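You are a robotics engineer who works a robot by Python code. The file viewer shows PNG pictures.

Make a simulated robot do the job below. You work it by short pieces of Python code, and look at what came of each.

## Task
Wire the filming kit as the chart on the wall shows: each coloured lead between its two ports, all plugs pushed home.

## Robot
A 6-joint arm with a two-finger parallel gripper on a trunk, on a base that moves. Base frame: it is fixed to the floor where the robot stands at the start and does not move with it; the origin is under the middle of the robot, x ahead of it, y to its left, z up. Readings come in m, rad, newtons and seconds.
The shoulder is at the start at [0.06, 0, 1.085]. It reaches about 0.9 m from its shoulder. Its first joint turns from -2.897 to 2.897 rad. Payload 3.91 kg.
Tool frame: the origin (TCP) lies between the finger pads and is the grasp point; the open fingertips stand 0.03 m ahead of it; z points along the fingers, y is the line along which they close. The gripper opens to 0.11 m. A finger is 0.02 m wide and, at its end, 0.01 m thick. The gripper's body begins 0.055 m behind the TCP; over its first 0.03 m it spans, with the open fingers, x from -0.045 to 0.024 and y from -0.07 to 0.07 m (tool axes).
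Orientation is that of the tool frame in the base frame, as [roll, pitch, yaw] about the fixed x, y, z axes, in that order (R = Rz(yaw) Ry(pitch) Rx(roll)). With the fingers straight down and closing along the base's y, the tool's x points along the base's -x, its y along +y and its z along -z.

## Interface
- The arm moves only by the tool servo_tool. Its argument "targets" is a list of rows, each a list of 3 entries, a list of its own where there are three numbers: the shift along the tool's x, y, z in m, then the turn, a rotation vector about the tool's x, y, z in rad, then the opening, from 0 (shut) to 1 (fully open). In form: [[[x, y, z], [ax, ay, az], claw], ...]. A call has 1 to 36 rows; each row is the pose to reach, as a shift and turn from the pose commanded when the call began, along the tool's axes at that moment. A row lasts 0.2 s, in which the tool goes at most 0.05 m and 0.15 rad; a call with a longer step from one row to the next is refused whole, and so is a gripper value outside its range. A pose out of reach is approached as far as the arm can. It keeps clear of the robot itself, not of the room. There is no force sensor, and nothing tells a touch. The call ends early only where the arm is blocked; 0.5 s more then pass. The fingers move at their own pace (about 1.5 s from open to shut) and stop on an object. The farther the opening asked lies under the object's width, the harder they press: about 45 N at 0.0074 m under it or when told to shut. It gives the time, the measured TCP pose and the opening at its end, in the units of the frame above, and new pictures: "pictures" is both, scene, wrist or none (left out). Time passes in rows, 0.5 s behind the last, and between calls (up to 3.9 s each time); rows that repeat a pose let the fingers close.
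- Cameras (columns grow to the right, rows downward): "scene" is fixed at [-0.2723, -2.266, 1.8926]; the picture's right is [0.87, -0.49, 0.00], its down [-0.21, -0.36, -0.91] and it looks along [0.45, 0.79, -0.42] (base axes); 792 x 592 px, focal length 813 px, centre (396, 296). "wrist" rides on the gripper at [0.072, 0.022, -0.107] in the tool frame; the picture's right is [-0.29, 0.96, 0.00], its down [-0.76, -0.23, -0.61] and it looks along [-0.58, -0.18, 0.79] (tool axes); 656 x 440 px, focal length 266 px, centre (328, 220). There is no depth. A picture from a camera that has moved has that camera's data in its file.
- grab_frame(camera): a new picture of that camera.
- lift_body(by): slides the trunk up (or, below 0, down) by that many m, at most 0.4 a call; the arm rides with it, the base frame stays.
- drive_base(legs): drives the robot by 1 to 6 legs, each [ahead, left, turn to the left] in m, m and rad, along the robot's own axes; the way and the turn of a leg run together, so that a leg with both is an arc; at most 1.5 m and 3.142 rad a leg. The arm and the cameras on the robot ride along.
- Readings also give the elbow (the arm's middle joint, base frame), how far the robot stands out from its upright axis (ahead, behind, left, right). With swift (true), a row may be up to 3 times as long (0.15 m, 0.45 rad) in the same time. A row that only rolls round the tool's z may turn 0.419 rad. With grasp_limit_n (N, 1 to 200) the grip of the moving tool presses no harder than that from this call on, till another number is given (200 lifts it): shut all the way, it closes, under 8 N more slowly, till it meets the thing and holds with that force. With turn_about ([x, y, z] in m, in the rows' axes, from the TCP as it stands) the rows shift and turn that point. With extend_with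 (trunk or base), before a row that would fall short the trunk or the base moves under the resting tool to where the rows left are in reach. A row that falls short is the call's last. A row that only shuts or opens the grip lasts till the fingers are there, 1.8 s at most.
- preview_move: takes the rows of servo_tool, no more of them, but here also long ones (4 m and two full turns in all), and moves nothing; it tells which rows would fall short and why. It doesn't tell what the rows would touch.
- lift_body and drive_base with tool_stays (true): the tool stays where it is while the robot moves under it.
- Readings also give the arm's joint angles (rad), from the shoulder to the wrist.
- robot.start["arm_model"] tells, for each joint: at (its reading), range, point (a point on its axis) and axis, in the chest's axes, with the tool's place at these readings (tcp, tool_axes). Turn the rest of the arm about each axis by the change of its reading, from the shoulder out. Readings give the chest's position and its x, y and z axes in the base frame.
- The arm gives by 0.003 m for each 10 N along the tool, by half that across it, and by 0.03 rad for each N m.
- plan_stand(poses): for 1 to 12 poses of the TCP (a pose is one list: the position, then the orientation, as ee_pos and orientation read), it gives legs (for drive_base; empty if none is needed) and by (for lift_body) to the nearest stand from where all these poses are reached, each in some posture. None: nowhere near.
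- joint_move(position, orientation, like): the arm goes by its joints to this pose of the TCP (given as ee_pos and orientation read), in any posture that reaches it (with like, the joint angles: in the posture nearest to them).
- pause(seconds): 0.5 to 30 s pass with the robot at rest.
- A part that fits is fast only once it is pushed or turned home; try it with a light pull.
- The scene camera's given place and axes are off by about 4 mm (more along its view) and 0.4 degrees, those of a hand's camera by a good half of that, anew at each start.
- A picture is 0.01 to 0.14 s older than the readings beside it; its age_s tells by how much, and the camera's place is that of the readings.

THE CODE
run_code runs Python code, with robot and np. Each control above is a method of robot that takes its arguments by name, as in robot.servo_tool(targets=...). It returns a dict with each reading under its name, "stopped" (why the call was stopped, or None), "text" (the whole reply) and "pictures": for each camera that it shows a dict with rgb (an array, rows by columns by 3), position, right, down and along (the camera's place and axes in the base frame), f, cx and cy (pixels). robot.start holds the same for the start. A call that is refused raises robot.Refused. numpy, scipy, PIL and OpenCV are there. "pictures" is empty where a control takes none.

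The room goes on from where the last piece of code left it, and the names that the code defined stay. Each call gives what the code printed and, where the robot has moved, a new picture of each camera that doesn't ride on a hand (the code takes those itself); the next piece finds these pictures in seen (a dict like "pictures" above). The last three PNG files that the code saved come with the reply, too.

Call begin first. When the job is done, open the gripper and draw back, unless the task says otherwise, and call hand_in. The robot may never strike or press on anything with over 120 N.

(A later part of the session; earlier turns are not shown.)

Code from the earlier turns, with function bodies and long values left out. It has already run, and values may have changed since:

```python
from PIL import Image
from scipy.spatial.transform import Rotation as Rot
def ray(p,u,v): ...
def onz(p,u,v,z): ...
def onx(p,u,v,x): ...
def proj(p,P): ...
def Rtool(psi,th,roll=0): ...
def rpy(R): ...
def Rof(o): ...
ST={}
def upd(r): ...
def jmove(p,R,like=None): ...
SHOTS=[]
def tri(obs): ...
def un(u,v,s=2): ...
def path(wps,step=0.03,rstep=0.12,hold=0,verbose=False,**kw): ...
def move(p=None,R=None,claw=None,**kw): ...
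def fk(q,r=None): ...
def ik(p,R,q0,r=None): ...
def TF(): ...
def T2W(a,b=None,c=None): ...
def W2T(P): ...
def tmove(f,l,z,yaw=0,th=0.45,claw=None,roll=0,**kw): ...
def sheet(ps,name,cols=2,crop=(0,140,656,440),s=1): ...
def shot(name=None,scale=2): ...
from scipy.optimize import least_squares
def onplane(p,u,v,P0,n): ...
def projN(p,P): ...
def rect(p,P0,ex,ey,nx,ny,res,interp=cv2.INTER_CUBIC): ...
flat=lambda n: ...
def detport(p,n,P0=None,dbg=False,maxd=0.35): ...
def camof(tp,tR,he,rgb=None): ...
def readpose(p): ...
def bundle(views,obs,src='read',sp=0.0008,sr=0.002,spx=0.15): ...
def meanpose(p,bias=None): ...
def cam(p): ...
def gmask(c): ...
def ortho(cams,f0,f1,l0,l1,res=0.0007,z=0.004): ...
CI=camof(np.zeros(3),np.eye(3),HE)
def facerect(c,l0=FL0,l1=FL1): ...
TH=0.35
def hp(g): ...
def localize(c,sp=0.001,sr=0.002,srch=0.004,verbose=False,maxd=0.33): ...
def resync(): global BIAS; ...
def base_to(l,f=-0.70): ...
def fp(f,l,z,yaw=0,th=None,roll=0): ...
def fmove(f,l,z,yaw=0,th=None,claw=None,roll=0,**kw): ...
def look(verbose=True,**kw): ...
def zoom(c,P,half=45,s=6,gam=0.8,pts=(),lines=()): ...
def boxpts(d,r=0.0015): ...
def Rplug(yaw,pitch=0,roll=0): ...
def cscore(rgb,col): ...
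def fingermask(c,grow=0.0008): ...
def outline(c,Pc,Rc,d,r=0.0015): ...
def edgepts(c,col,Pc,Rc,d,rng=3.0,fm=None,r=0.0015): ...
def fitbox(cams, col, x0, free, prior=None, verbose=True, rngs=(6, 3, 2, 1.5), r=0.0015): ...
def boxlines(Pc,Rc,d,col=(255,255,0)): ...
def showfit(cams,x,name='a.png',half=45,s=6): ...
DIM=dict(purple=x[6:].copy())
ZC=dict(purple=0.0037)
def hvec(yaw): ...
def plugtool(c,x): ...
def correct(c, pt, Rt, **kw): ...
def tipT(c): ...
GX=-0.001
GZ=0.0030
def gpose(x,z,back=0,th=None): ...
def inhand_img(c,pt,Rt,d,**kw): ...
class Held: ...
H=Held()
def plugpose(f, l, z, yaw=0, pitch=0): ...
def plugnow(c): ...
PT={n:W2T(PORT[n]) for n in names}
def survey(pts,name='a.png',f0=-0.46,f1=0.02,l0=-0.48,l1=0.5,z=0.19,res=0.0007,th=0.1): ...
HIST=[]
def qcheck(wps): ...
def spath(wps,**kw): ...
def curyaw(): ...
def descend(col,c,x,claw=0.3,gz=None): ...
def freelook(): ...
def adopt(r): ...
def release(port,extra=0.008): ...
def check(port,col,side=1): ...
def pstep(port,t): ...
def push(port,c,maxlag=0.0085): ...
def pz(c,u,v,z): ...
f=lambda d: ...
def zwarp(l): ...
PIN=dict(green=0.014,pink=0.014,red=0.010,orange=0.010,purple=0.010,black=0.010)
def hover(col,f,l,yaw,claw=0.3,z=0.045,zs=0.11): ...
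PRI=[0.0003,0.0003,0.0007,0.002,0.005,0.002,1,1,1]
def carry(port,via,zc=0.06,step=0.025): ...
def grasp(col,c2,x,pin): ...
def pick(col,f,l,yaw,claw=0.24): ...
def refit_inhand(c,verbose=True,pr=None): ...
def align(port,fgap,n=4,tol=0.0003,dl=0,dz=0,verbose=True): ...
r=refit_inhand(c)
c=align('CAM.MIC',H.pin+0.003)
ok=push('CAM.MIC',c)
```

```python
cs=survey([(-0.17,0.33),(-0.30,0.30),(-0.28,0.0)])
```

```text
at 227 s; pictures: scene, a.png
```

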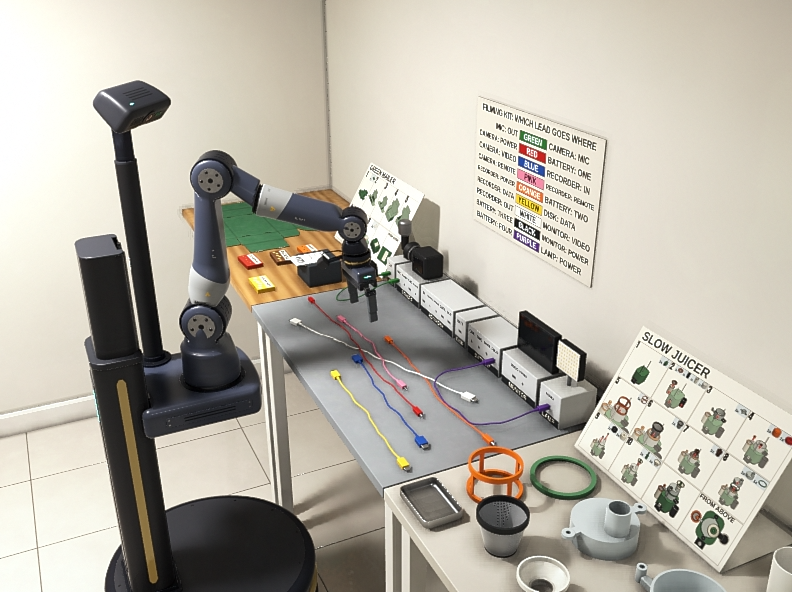

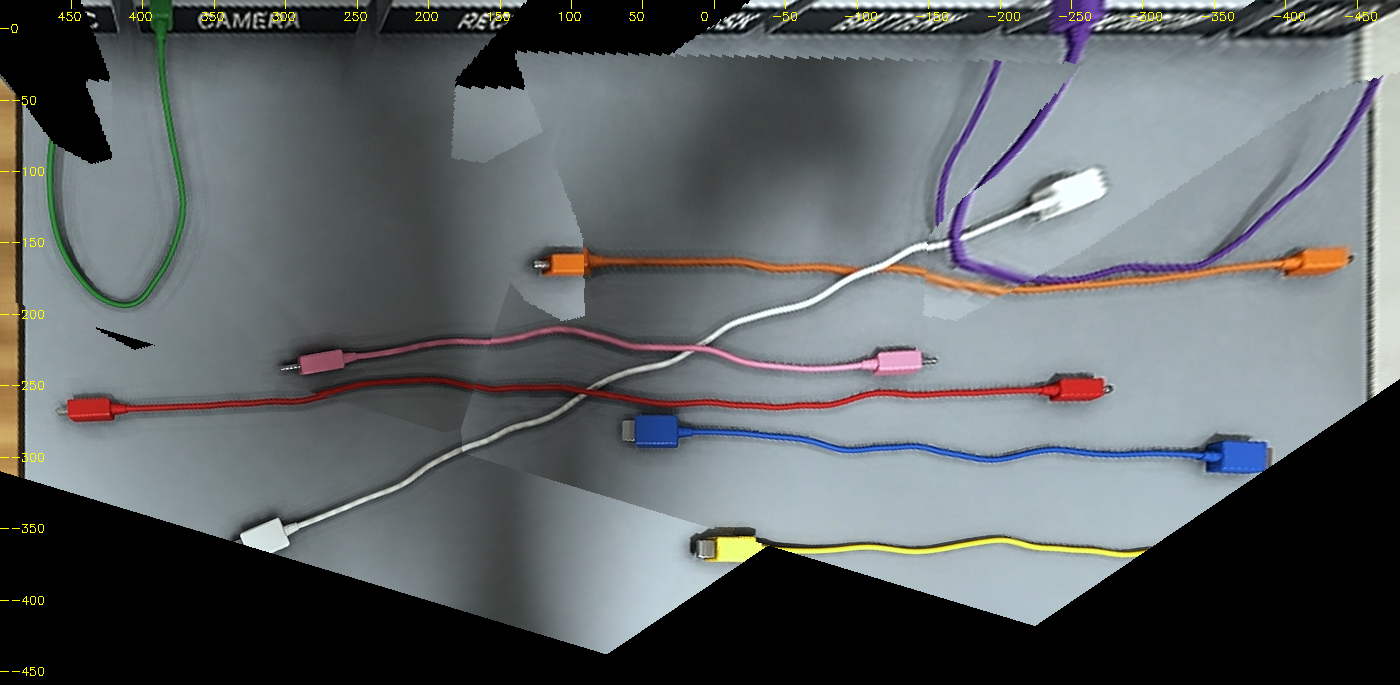

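```python
OFFY=0.0
def gpose(x,z,back=0,th=None):
    P=x[:3]+hvec(x[3])*(GX-back)+hvec(x[3]+np.pi/2)*OFFY; return fp(P[0],P[1],z,x[3],th)
def descend(col,c,x,claw=0.3,gz=None):
    gz=GZ if gz is None else gz
    correct(c,*gpose(x,0.019),claw=max(claw,0.24),step=0.015,hold=3)
    c1=freelook(); x,E=fitbox([c1],col,x,[0,1,3],rngs=(3,2,1.5))
    if claw<0.24: move(claw=claw)
    correct(c1,*gpose(x,gz),step=0.006,hold=4)
    c2=freelook(); x,E=fitbox([c2],col,x,[0,1,3],rngs=(3,2,1.5))
    pt,Rt=plugtool(c2,x); print('tip',(tipT(c2)*1000).round(2),'plug in tool',(pt*1000).round(2),'yaw err',round(Rt[1,0],3))
    return c1,c2,x
def grasp(col,c2,x,pin):
    H.col=col; H.d=x[6:].copy(); H.ref=c2; H.x=x.copy(); H.pin=pin
    move(claw=0.0,hold=2,grasp_limit_n=40); c3=freelook(); print('open',ST['open'],'tip z',round(tipT(c3)[2]*1000,2))
    pt,Rt=plugtool(c2,x); H.pt0=pt.copy(); dr=plugtool(c3,x)[0]-pt; dr[1]=0; H.drift=0.6*dr; print('drift',(dr*1000).round(2))
    ax=Rt[:,0].copy(); ax[1]=0; ax/=np.linalg.norm(ax); H.Rt=np.c_[ax,[0,1,0],np.cross(ax,[0,1,0])]
    pt[1]=-0.0001; H.pt=pt
    H.x[:3]=W2T(c2['tp']+c2['tR']@pt); H.x[3:6]=Rot.from_matrix(TF().T@c2['tR']@H.Rt).as_euler('ZYX')
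    path([(ST['cp']+np.array([0,0,0.02]),None,None)],step=0.01,hold=1)
    c4=freelook(); r=refit_inhand(c4); adopt(r)
    Image.fromarray(np.hstack([inhand_img(c,H.pt,H.Rt,H.d,half=45,s=6) for c in (c2,c3,c4)])).save('g.png')
    return r
def adopt(r):
    H.pt=r[0].copy(); H.pt[1]=-0.0001
def pick(col,f,l,yaw,claw=0.24,offy=0.0):
    global OFFY
    HIST.clear(); OFFY=offy
    c,x=hover(col,f,l,yaw,claw=max(claw,0.3))
    if np.hypot(x[0]-f,x[1]-l)>0.008 or abs(x[3]-yaw)>0.25:
        showfit([c],x); ST['pend']=(c,x); raise RuntimeError('fit is far from the guess')
    c1,c2,x=descend(col,c,x,claw=claw,gz=GZ+zwarp(l))
    pt,Rt=plugtool(c2,x)
    if abs(pt[1]+offy)>0.002 or abs(tipT(c2)[2]-GZ-zwarp(l))>0.0013 or abs(Rt[1,0])>0.05:
        showfit([c,c1,c2],x); shot('w.png'); ST['pend']=(c2,x); raise RuntimeError('check before closing')
    return grasp(col,c2,x,PIN[col])
pick('pink',-0.234,-0.129,-1.52,claw=0.175,offy=0.0018)
c,r=carry('REC.REMOTE',[(-0.225,-0.11,0.08,-1.4),(-0.17,0.02,0.13,-0.9),(-0.10,0.176,0.10,0)])
c=align('REC.REMOTE',H.pin+0.003)
shot('w.png');
```

```text
pink pos [-234.74 -127.93    3.7 ] ypr [-1.509  0.     0.   ] dims [29.16 12.34 10.47] n [100] mad 0.26
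pink pos [-234.26 -127.63    3.7 ] ypr [-1.496  0.     0.   ] dims [29.16 12.34 10.47] n [113] mad 0.34
pink pos [-233.85 -127.51    3.7 ] ypr [-1.52  0.    0.  ] dims [29.16 12.34 10.47] n [52] mad 0.14
tip [-231.94 -126.36    3.96] plug in tool [-0.85 -1.99 30.6 ] yaw err -0.025
open 0.0118 tip z 3.34
drift [-0.18  0.   -0.6 ]
in hand [-1.53  0.17 29.87] across ray 0.69 lateral 0.27 pitch -0.003 n 16
loc n 33 shift [-0.31 -0.08  1.03] rot [ 1.  -2.1  0.7] rms 0.18
in hand [-1.56  0.21 29.85] across ray 0.72 lateral 0.31 pitch -0.003 n 15
align n 33 err mm [-1.42 -0.47 -0.45] ypr [ 0.0007 -0.0014 -0.0008]
align n 33 err mm [-0.95 -0.08 -0.47] ypr [ 0.0008 -0.0012 -0.0011]
align n 33 err mm [ 0.24  0.69 -0.01] ypr [ 0.0008 -0.0012 -0.0012]
align n 33 err mm [ 0.02 -0.4   0.1 ] ypr [ 0.0009 -0.0015 -0.0011]
align n 33 err mm [ 0.09 -0.44 -0.06] ypr [ 0.0009 -0.0015 -0.001 ]
at 248 s; pictures: scene, g.png, w.png
```

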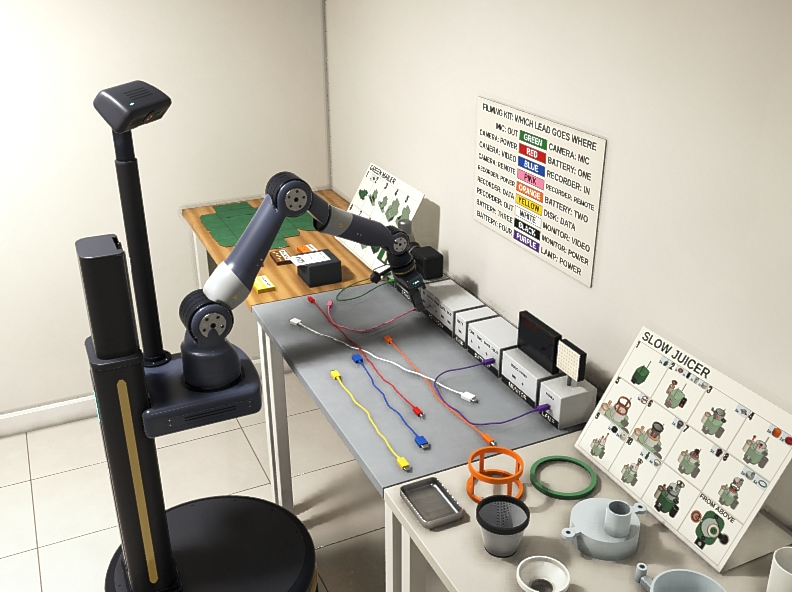

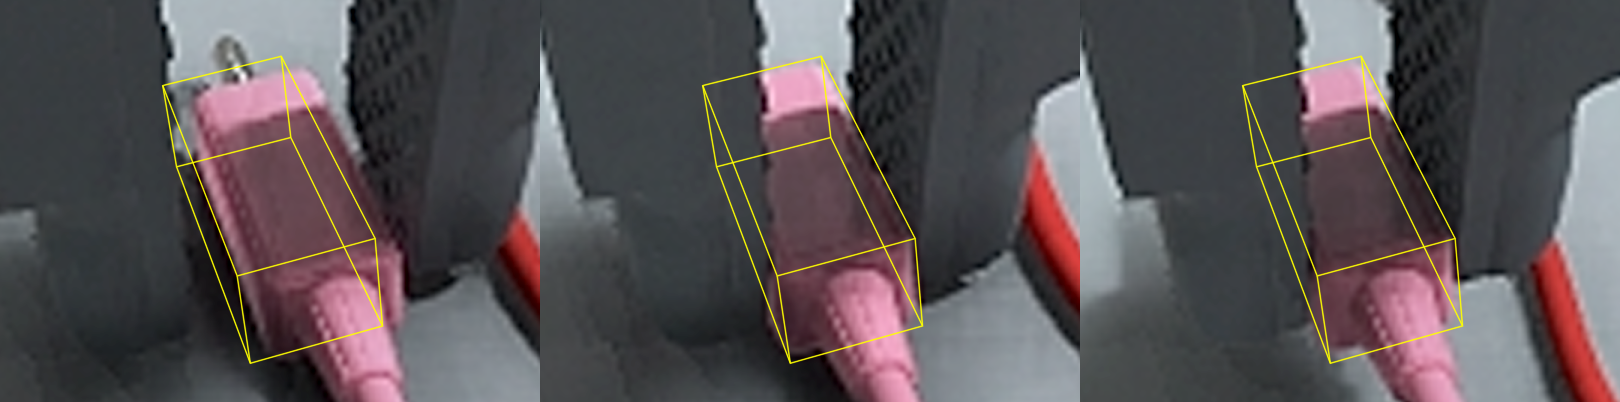

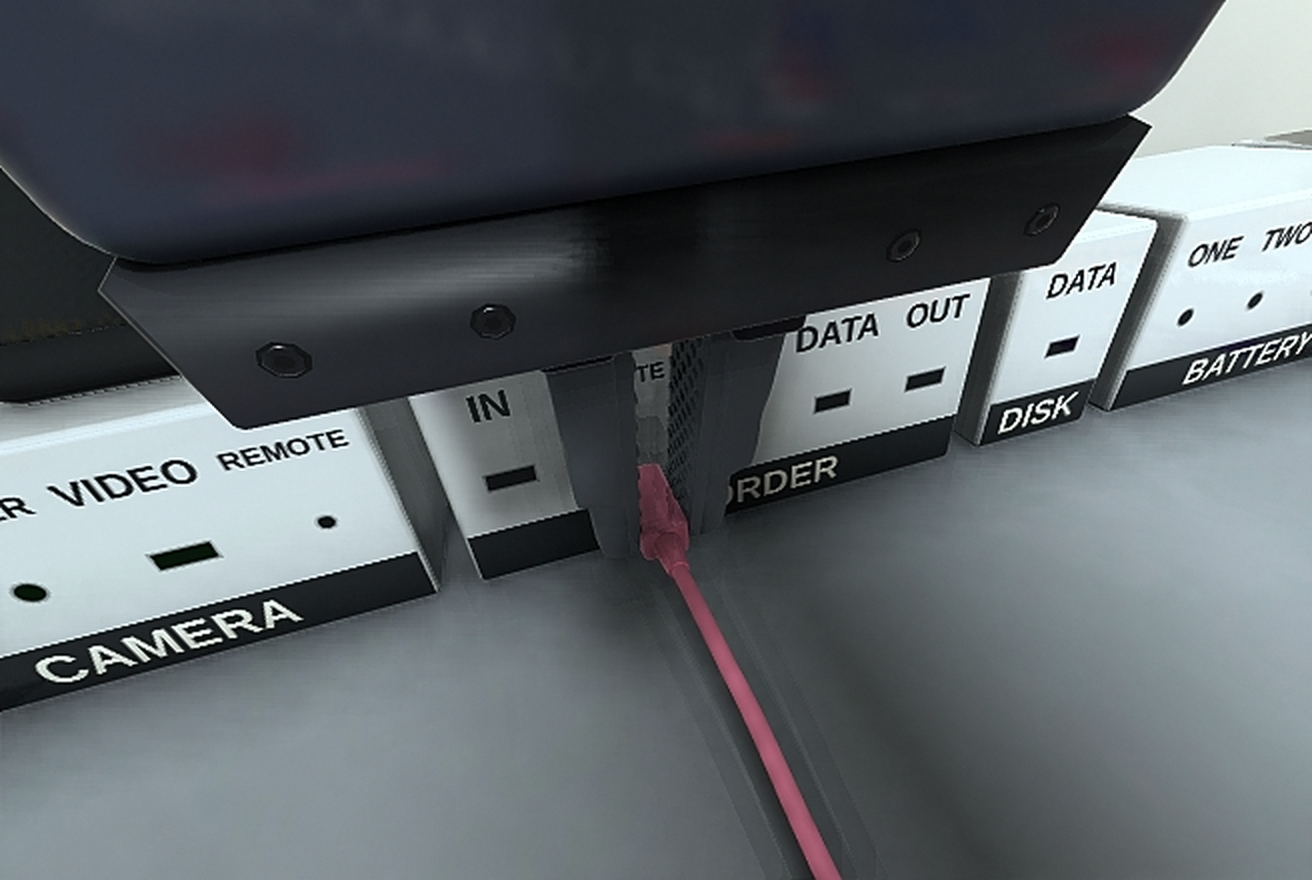

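```python
def finish(port,c,side=1):
    ok=push(port,c); print('seated',ok)
    if ok: release(port); check(port,H.col,side=side)
    return ok
if finish('REC.REMOTE',c): cs=survey([(-0.16,0.12),(-0.2,0.36)])
```

```text
cmd -13.0 front -13.78  l -0.15 z 0.16 [ 0.0003 -0.0013 -0.0013] 32
 cmd -10.5 front -11.76  l -0.18 z 0.78 [ 0.0014 -0.0006 -0.0009] 33
 cmd -8.0 front -9.24  l -0.20 z 0.78 [ 0.0013 -0.0007 -0.001 ] 33
 cmd -5.5 front -7.68  l -0.21 z 0.82 [ 0.0021  0.0004 -0.0004] 33
 cmd -3.0 front -6.47  l -0.19 z 0.86 [ 0.0009  0.0036 -0.001 ] 33
 cmd -0.5 front -5.42  l -0.20 z 0.89 [ 0.0017  0.0064 -0.0009] 33
 cmd 3.5 front -1.34  l -0.20 z 0.85 [ 0.0008  0.0063 -0.0012] 33
 cmd 5.0 front -1.34  l -0.20 z 0.89 [ 0.0008  0.0103 -0.0017] 33
in hand [-1.48  0.04 29.9 ] across ray 0.62 lateral 0.14 pitch -0.003 n 16
seated True
pink pos [-18.34 178.37  42.81] ypr [0. 0. 0.] dims [29.16 12.34 10.47] n [77] mad 0.14
at 261 s; pictures: scene, p.png, c.png, a.png
```

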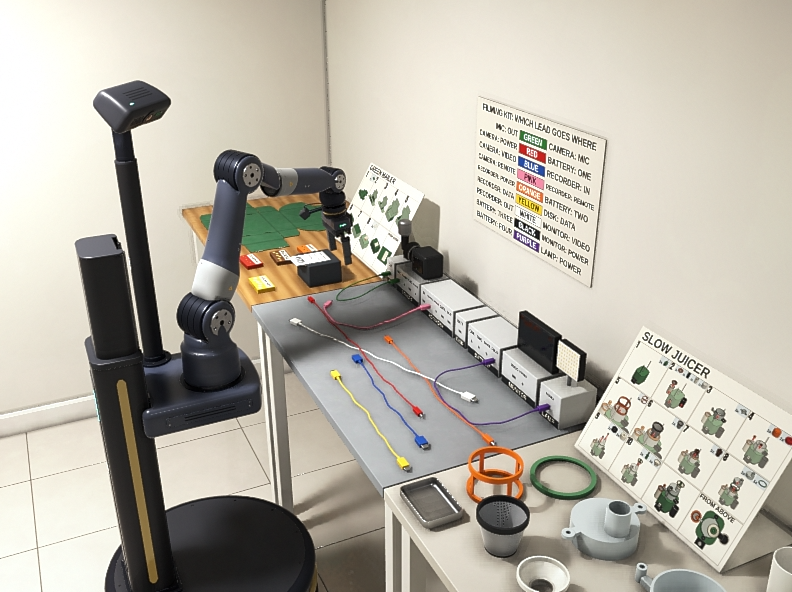

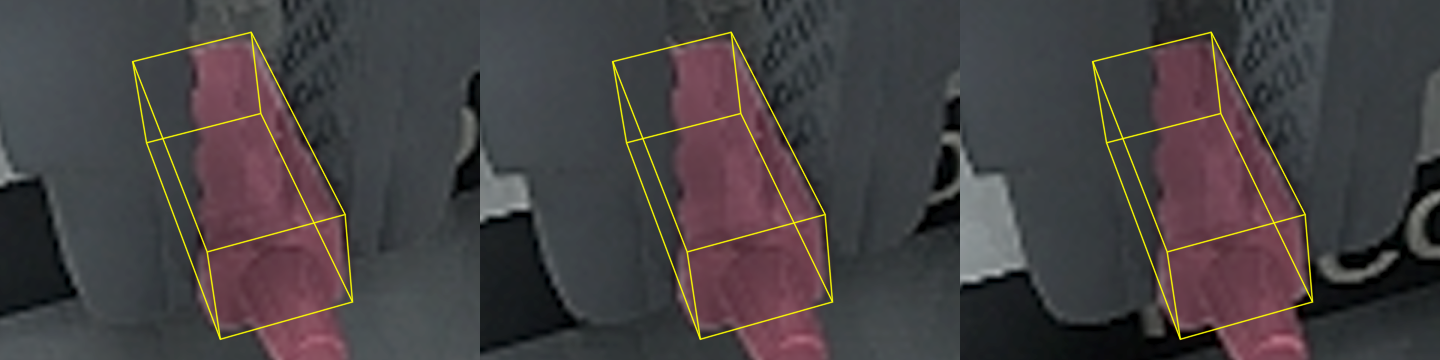

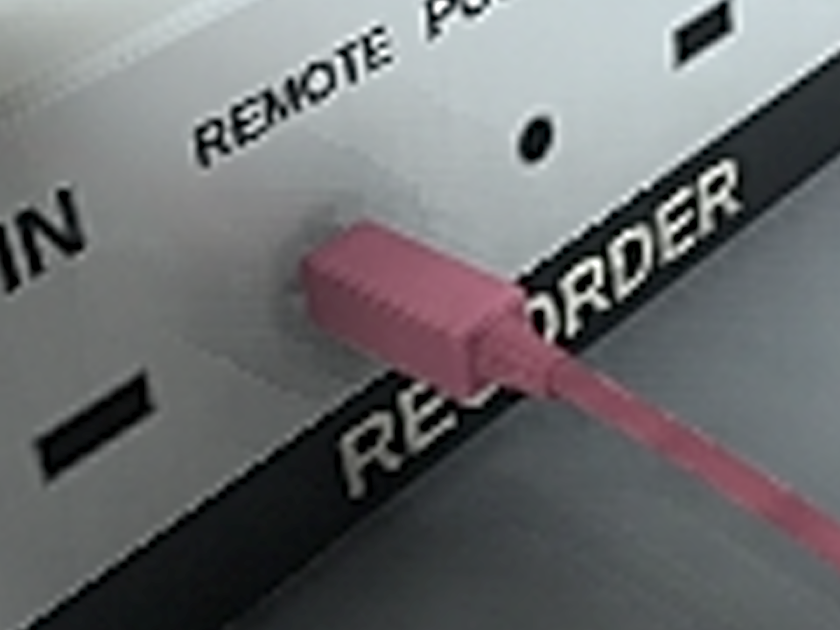

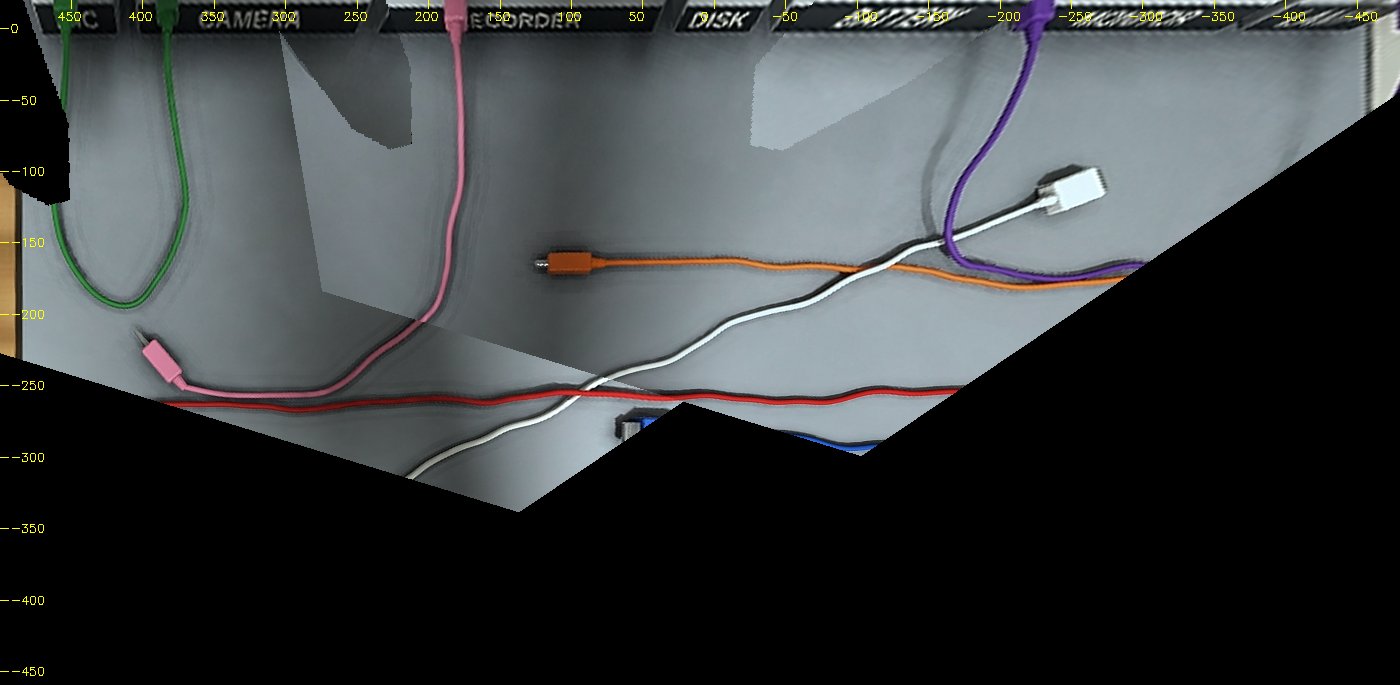

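```python
def depth(c,port,col):
    xx,E=fitbox([c],col,[PT[port][0]-0.015,PT[port][1],PT[port][2],0,0,0,*DIM[col]],[0],prior=[0.01,1,1,1,1,1,1,1,1],rngs=(4,3,2),verbose=False)
    print(port,col,'centre at %.2f mm from the face'%((xx[0]-PT[port][0])*1000),'n',len(E[0])); return xx
def check(port,col,side=1):
    l=PT[port][1]
    fmove(-0.075,l+0.035*side,0.085,-0.55*side,0.45,claw=0.8,hold=2); c=look(verbose=False)
    xx=depth(c,port,col)
    Image.fromarray(zoom(c,T2W(xx[:3]),half=60,s=5)).save('c.png'); return xx
depth(localize(cam(SHOTS[-3])),'REC.REMOTE','pink')
pick('pink',-0.232,0.387,0.68,claw=0.22)
c,r=carry('CAM.REMOTE',[(-0.21,0.38,0.08,0.6),(-0.13,0.29,0.10,0.2),(-0.09,0.269,0.08,0)])
c=align('CAM.REMOTE',H.pin+0.003)
shot('w.png');
```

```text
REC.REMOTE pink centre at -14.99 mm from the face n 75
pink pos [-233.18  387.08    4.44] ypr [0.713 0.    0.   ] dims [29.16 12.34 10.47] n [100] mad 0.2
pink pos [-233.32  387.07    4.44] ypr [0.719 0.    0.   ] dims [29.16 12.34 10.47] n [114] mad 0.22
pink pos [-233.63  386.91    4.44] ypr [0.724 0.    0.   ] dims [29.16 12.34 10.47] n [114] mad 0.31
tip [-234.6   386.56    4.33] plug in tool [-0.94 -0.37 30.23] yaw err 0.006
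open 0.0117 tip z 3.62
drift [ 0.07  0.   -0.78]
in hand [-1.04  0.09 29.67] across ray 0.17 lateral 0.19 pitch -0.004 n 17
loc n 34 shift [-0.09 -0.04  0.78] rot [2.5 0.  0.3] rms 0.22
in hand [-0.94  0.07 29.74] across ray 0.04 lateral 0.17 pitch -0.003 n 17
align n 34 err mm [-1.53  0.44 -0.55] ypr [-0.0012  0.0006  0.0024]
align n 34 err mm [-0.33 -0.1   0.03] ypr [-0.0012  0.0014  0.0022]
at 274 s; pictures: scene, g.png, w.png
```

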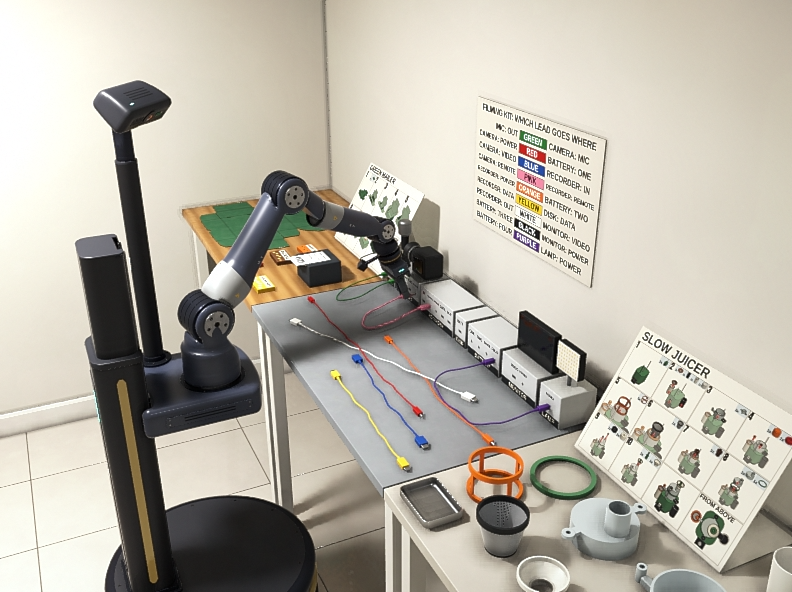

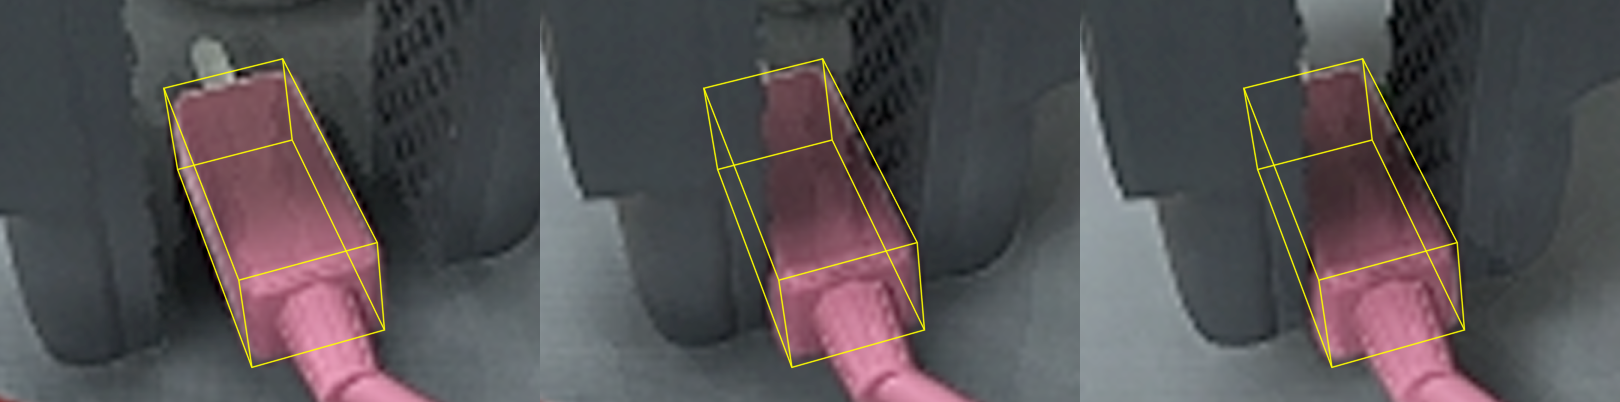

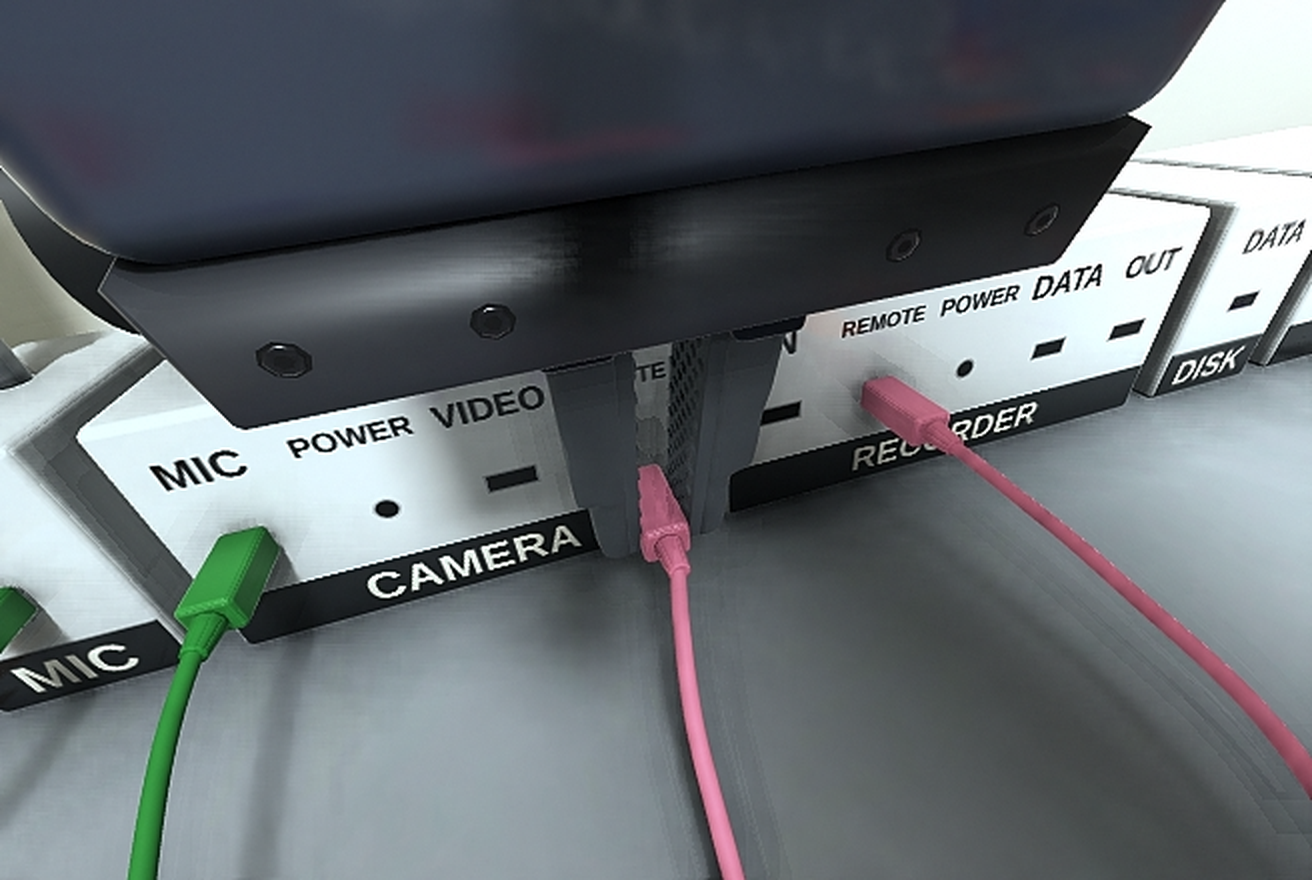

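```python
if finish('CAM.REMOTE',c,side=-1): cs=survey([(-0.16,0.3),(-0.31,0.33),(-0.31,0.0),(-0.3,-0.2),(-0.15,-0.12)])
```

```text
cmd -13.0 front -13.71  l -0.08 z 0.19 [-0.0014  0.0031  0.0017] 35
 cmd -10.5 front -11.08  l -0.17 z 0.93 [-0.0002  0.0021  0.0025] 35
 cmd -8.0 front -8.72  l -0.17 z 0.94 [-0.0004  0.0021  0.0027] 34
 cmd -5.5 front -6.99  l -0.14 z 0.99 [-0.0004  0.0037  0.0024] 35
 cmd -3.0 front -5.99  l -0.11 z 1.00 [-0.0016  0.0067  0.0016] 34
 cmd -0.5 front -3.56  l -0.13 z 1.03 [-0.0012  0.0082  0.0019] 34
 cmd 3.5 front -1.22  l -0.11 z 0.99 [-0.0014  0.0081  0.0013] 34
 cmd 5.0 front -1.21  l -0.11 z 1.01 [-0.0015  0.0116  0.001 ] 34
in hand [-0.87  0.09 29.78] across ray -0.03 lateral 0.19 pitch -0.003 n 17
seated True
CAM.REMOTE pink centre at -15.21 mm from the face n 72
at 293 s; pictures: scene, p.png, c.png, a.png
```

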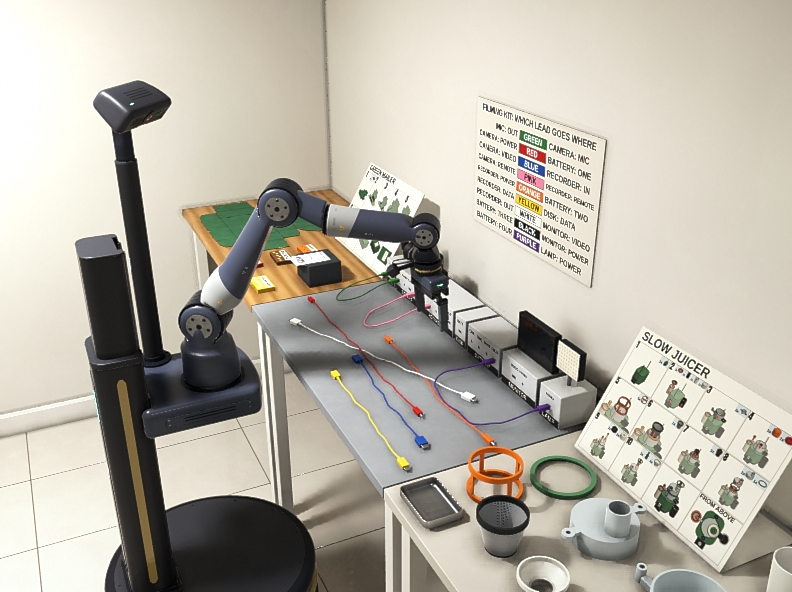

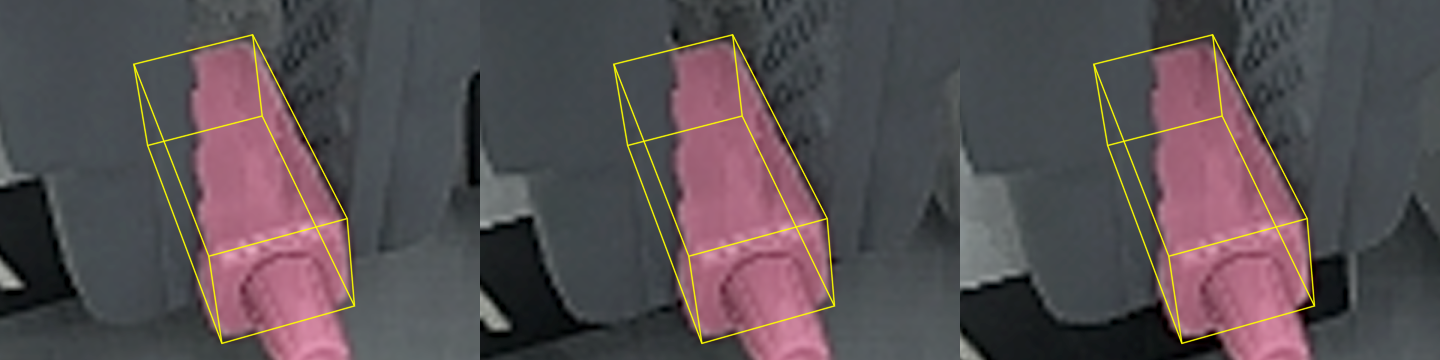

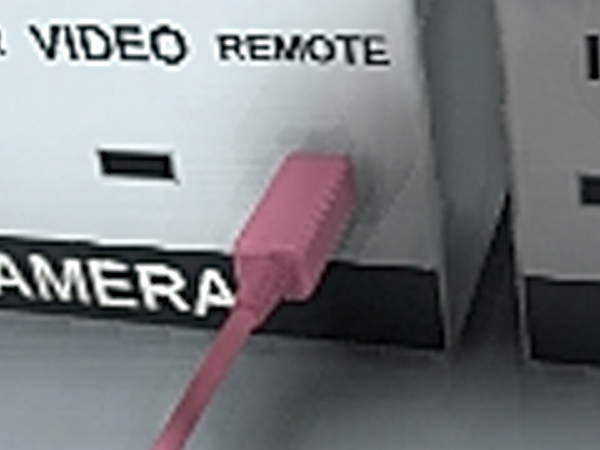

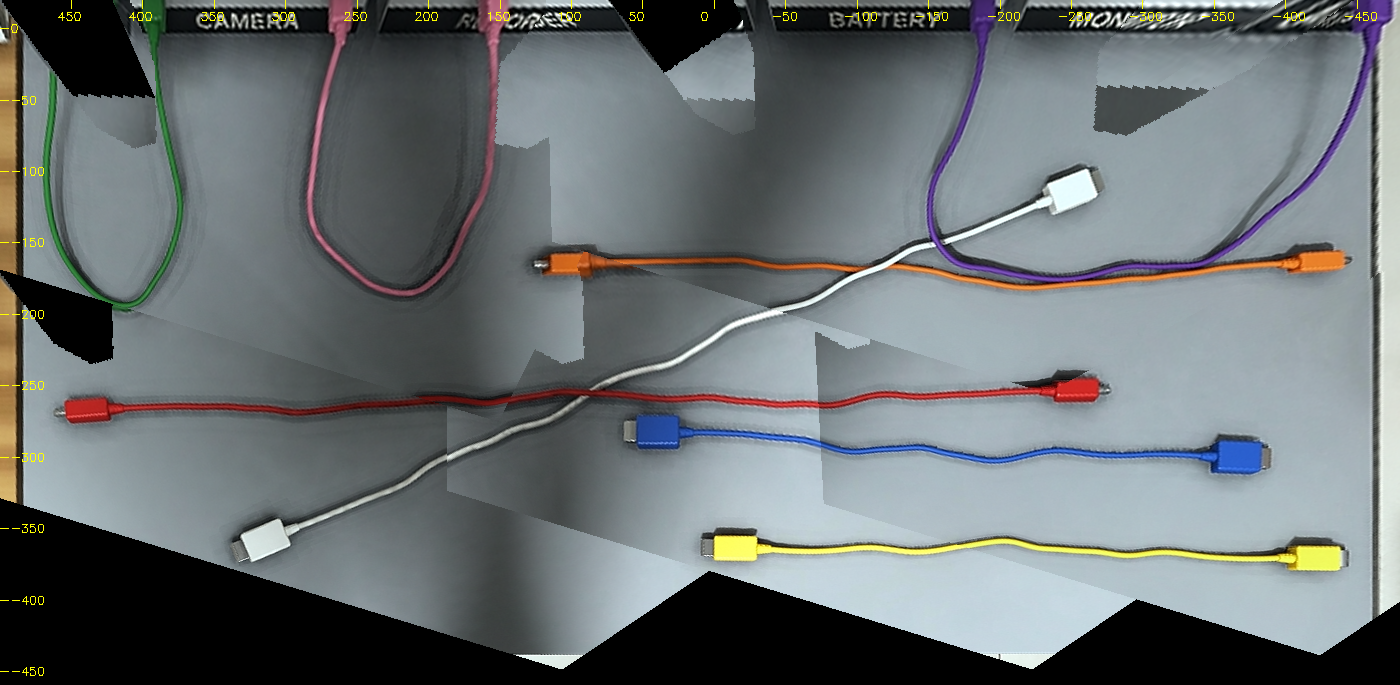

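```python
base_to(-0.10); HIST.clear()
V=[]
spath([(*fp(-0.16,-0.25,0.11,0,0.5),0.7),(*fp(-0.175,-0.25,0.05,0,0.7),0.7)],step=0.035,hold=2); V.append(freelook())
fmove(-0.135,-0.25,0.065,0,0.3,hold=2); V.append(freelook())
spath([(*fp(-0.12,-0.24,0.09,-1.13,TH),0.4),(*fp(-0.118,-0.238,0.05,-1.13,TH),0.4)],hold=2); V.append(freelook())
print([c['n'] for c in V])
x,E=fitbox(V,'white',[-0.114,-0.249,0.0037,-1.13,0,0,0.030,0.022,0.0105],list(range(9)))
showfit(V,x)
```

```text
base [-0.6992 -0.0995  0.1541] None tcp [-0.1516 -0.3697  0.1897]
[26, 18, 9]
white pos [-114.73 -248.67    3.3 ] ypr [-1.205 -0.008  0.01 ] dims [29.49 20.85 10.09] n [81, 97, 104] mad 0.13
at 301 s; pictures: scene, a.png
```

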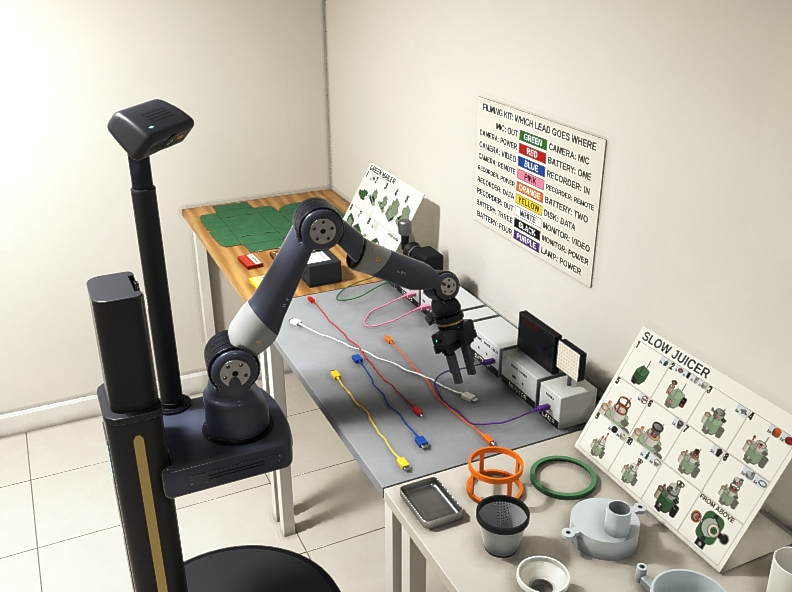

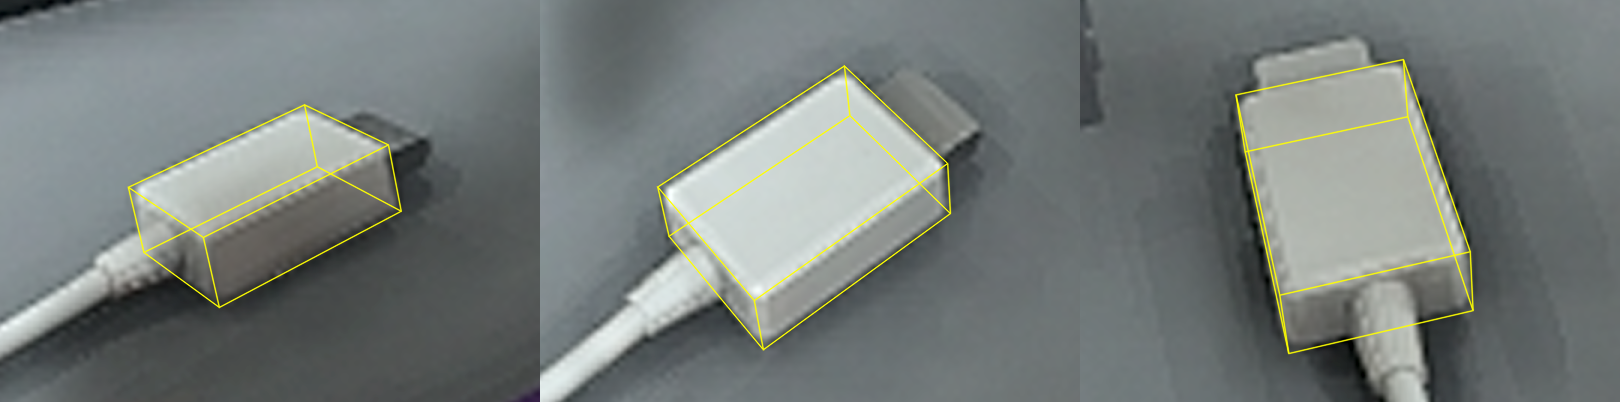

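```python
DIM['white']=x[6:].copy(); ZC['white']=0.0036; PIN['white']=0.009
DIM['blue']=np.array([0.0292,0.0205,0.0103]); ZC['blue']=0.0036; PIN['blue']=0.009
def tongue(Pc,Rc,d,L=0.009,w=0.014,h=0.0045): return boxlines(Pc+Rc[:,0]*(d[0]/2+L/2),Rc,[L,w,h],(255,0,0))
Image.fromarray(np.hstack([zoom(c,T2W(x[:3]),lines=tongue(T2W(x[:3]),Rplug(*x[3:6]),x[6:])) for c in V])).save('a.png')
pick('white',x[0],x[1],x[3],claw=0.31)
c,r=carry('MON.VIDEO',[(-0.10,-0.255,0.04,-0.9),(-0.07,-0.266,0.05,0)],zc=0.045)
c=align('MON.VIDEO',H.pin+0.003)
def portview(c,port,name='p.png',w=None):
    Pc=c['tp']+c['tR']@H.pt; Rc=c['tR']@H.Rt
    Image.fromarray(np.hstack([zoom(c,Pc+Rc[:,0]*0.012,half=40,s=9),zoom(c,Pc+Rc[:,0]*0.012,half=40,s=9,lines=boxlines(Pc,Rc,H.d)+tongue(Pc,Rc,H.d,H.pin,w or 0.014))])).save(name)
portview(c,'MON.VIDEO')
```

```text
white pos [-114.46 -248.42    3.5 ] ypr [-1.206  0.     0.   ] dims [29.49 20.85 10.09] n [103] mad 0.11
white pos [-114.67 -248.29    3.5 ] ypr [-1.202  0.     0.   ] dims [29.49 20.85 10.09] n [116] mad 0.15
white pos [-114.74 -248.28    3.5 ] ypr [-1.206  0.     0.   ] dims [29.49 20.85 10.09] n [118] mad 0.16
tip [-114.43 -247.25    3.17] plug in tool [-0.9  -0.66 29.99] yaw err -0.008
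open 0.0197 tip z 2.7
drift [-0.32  0.   -0.39]
in hand [-9.400e-01 -1.000e-02  2.986e+01] across ray -0.19 lateral 0.09 pitch -0.001 n 27
loc n 17 shift [-0.43 -0.55 -0.59] rot [1.3 0.1 0.1] rms 0.08
in hand [-1.02  0.   29.8 ] across ray -0.08 lateral 0.10 pitch -0.005 n 33
align n 17 err mm [-0.98 -0.23 -0.99] ypr [-0.0022 -0.0013 -0.0008]
align n 17 err mm [ 0.26 -0.5   0.27] ypr [-0.0021 -0.0012 -0.0008]
align n 17 err mm [ 0.41  0.46 -0.05] ypr [-0.0022 -0.0014 -0.0008]
align n 17 err mm [-0.63 -0.37 -0.11] ypr [-0.0022 -0.0012 -0.0008]
align n 17 err mm [ 0.46  0.27 -0.71] ypr [-0.0022 -0.0013 -0.0008]
at 317 s; pictures: scene, a.png, g.png, p.png
```

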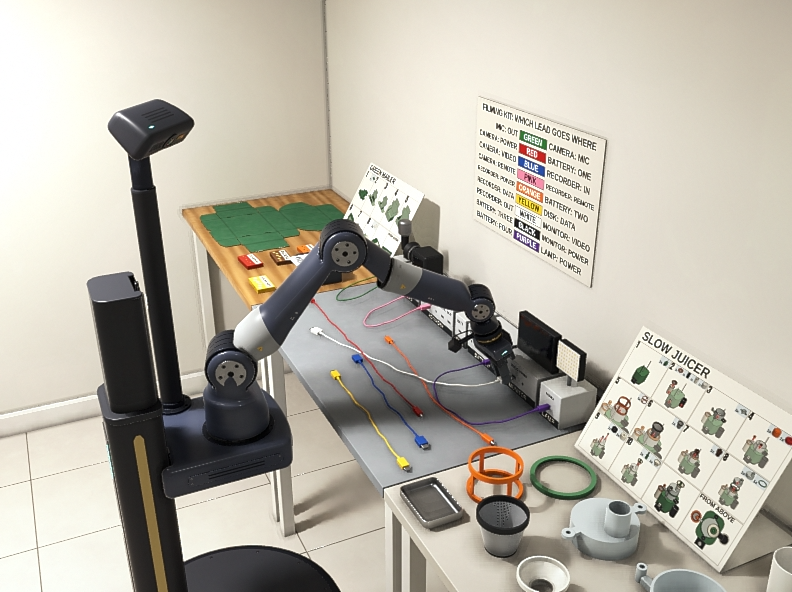

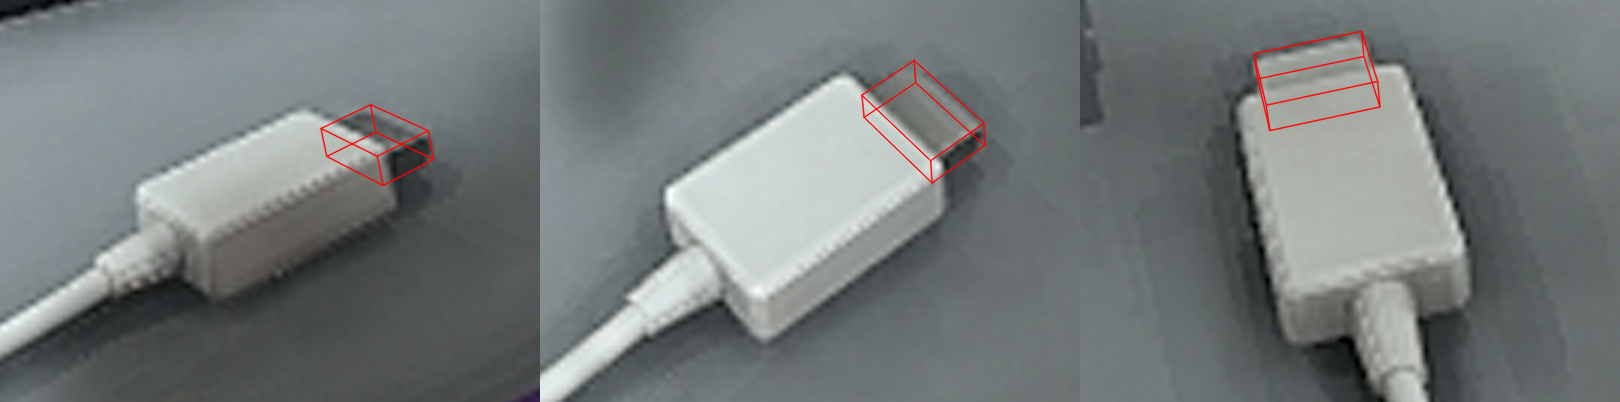

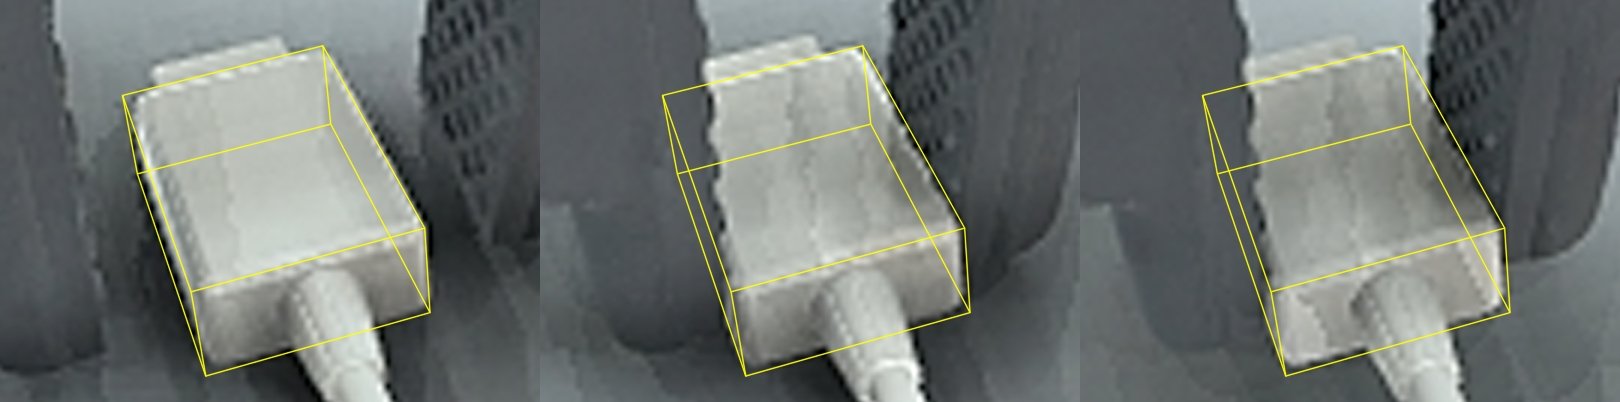

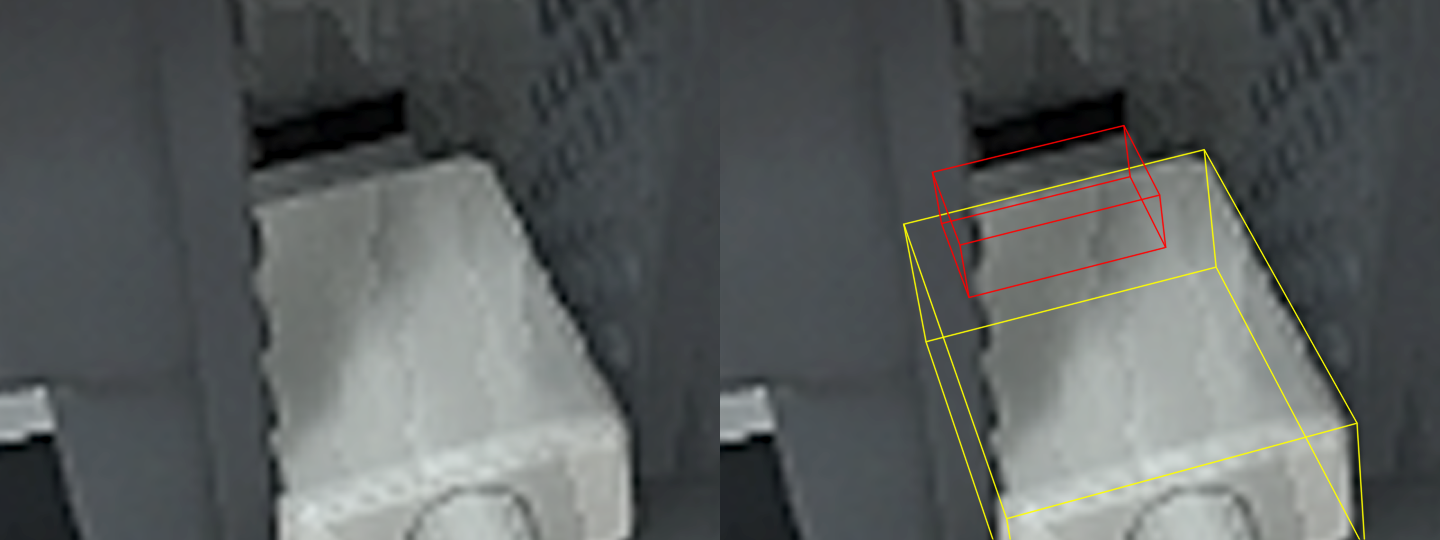

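```python
_al=align
def align(port,fgap,n=7,tol=0.00042,**kw): return _al(port,fgap,n=n,tol=tol,**kw)
c=align('MON.VIDEO',H.pin+0.003)
if finish('MON.VIDEO',c,side=1): cs=survey([(-0.17,-0.28),(-0.3,-0.3),(-0.3,0.0),(-0.17,0.02)])
```

```text
align n 17 err mm [ 0.46  0.27 -0.71] ypr [-0.0022 -0.0013 -0.0008]
align n 17 err mm [-0.08 -0.18  0.41] ypr [-0.0024 -0.0011 -0.0007]
 cmd -8.0 front -9.15  l 0.02 z 0.01 [-0.0022  0.0011 -0.0006] 17
 cmd -5.5 front -7.07  l -0.20 z 0.00 [-0.0022  0.0029 -0.0009] 17
 cmd -3.0 front -6.00  l -0.03 z 0.01 [-0.0013  0.0051 -0.0001] 17
 cmd -0.5 front -4.47  l -0.03 z 0.06 [-0.0011  0.0097 -0.0001] 18
 cmd 3.5 front -0.38  l 0.02 z 0.03 [-0.001   0.0101 -0.0005] 17
 cmd 5.0 front -0.36  l 0.01 z 0.04 [ 0.0004  0.0132 -0.0004] 17
in hand [-0.96 -0.06 29.84] across ray -0.16 lateral 0.04 pitch -0.006 n 33
seated True
MON.VIDEO white centre at -15.21 mm from the face n 71
at 333 s; pictures: scene, p.png, c.png, a.png
```

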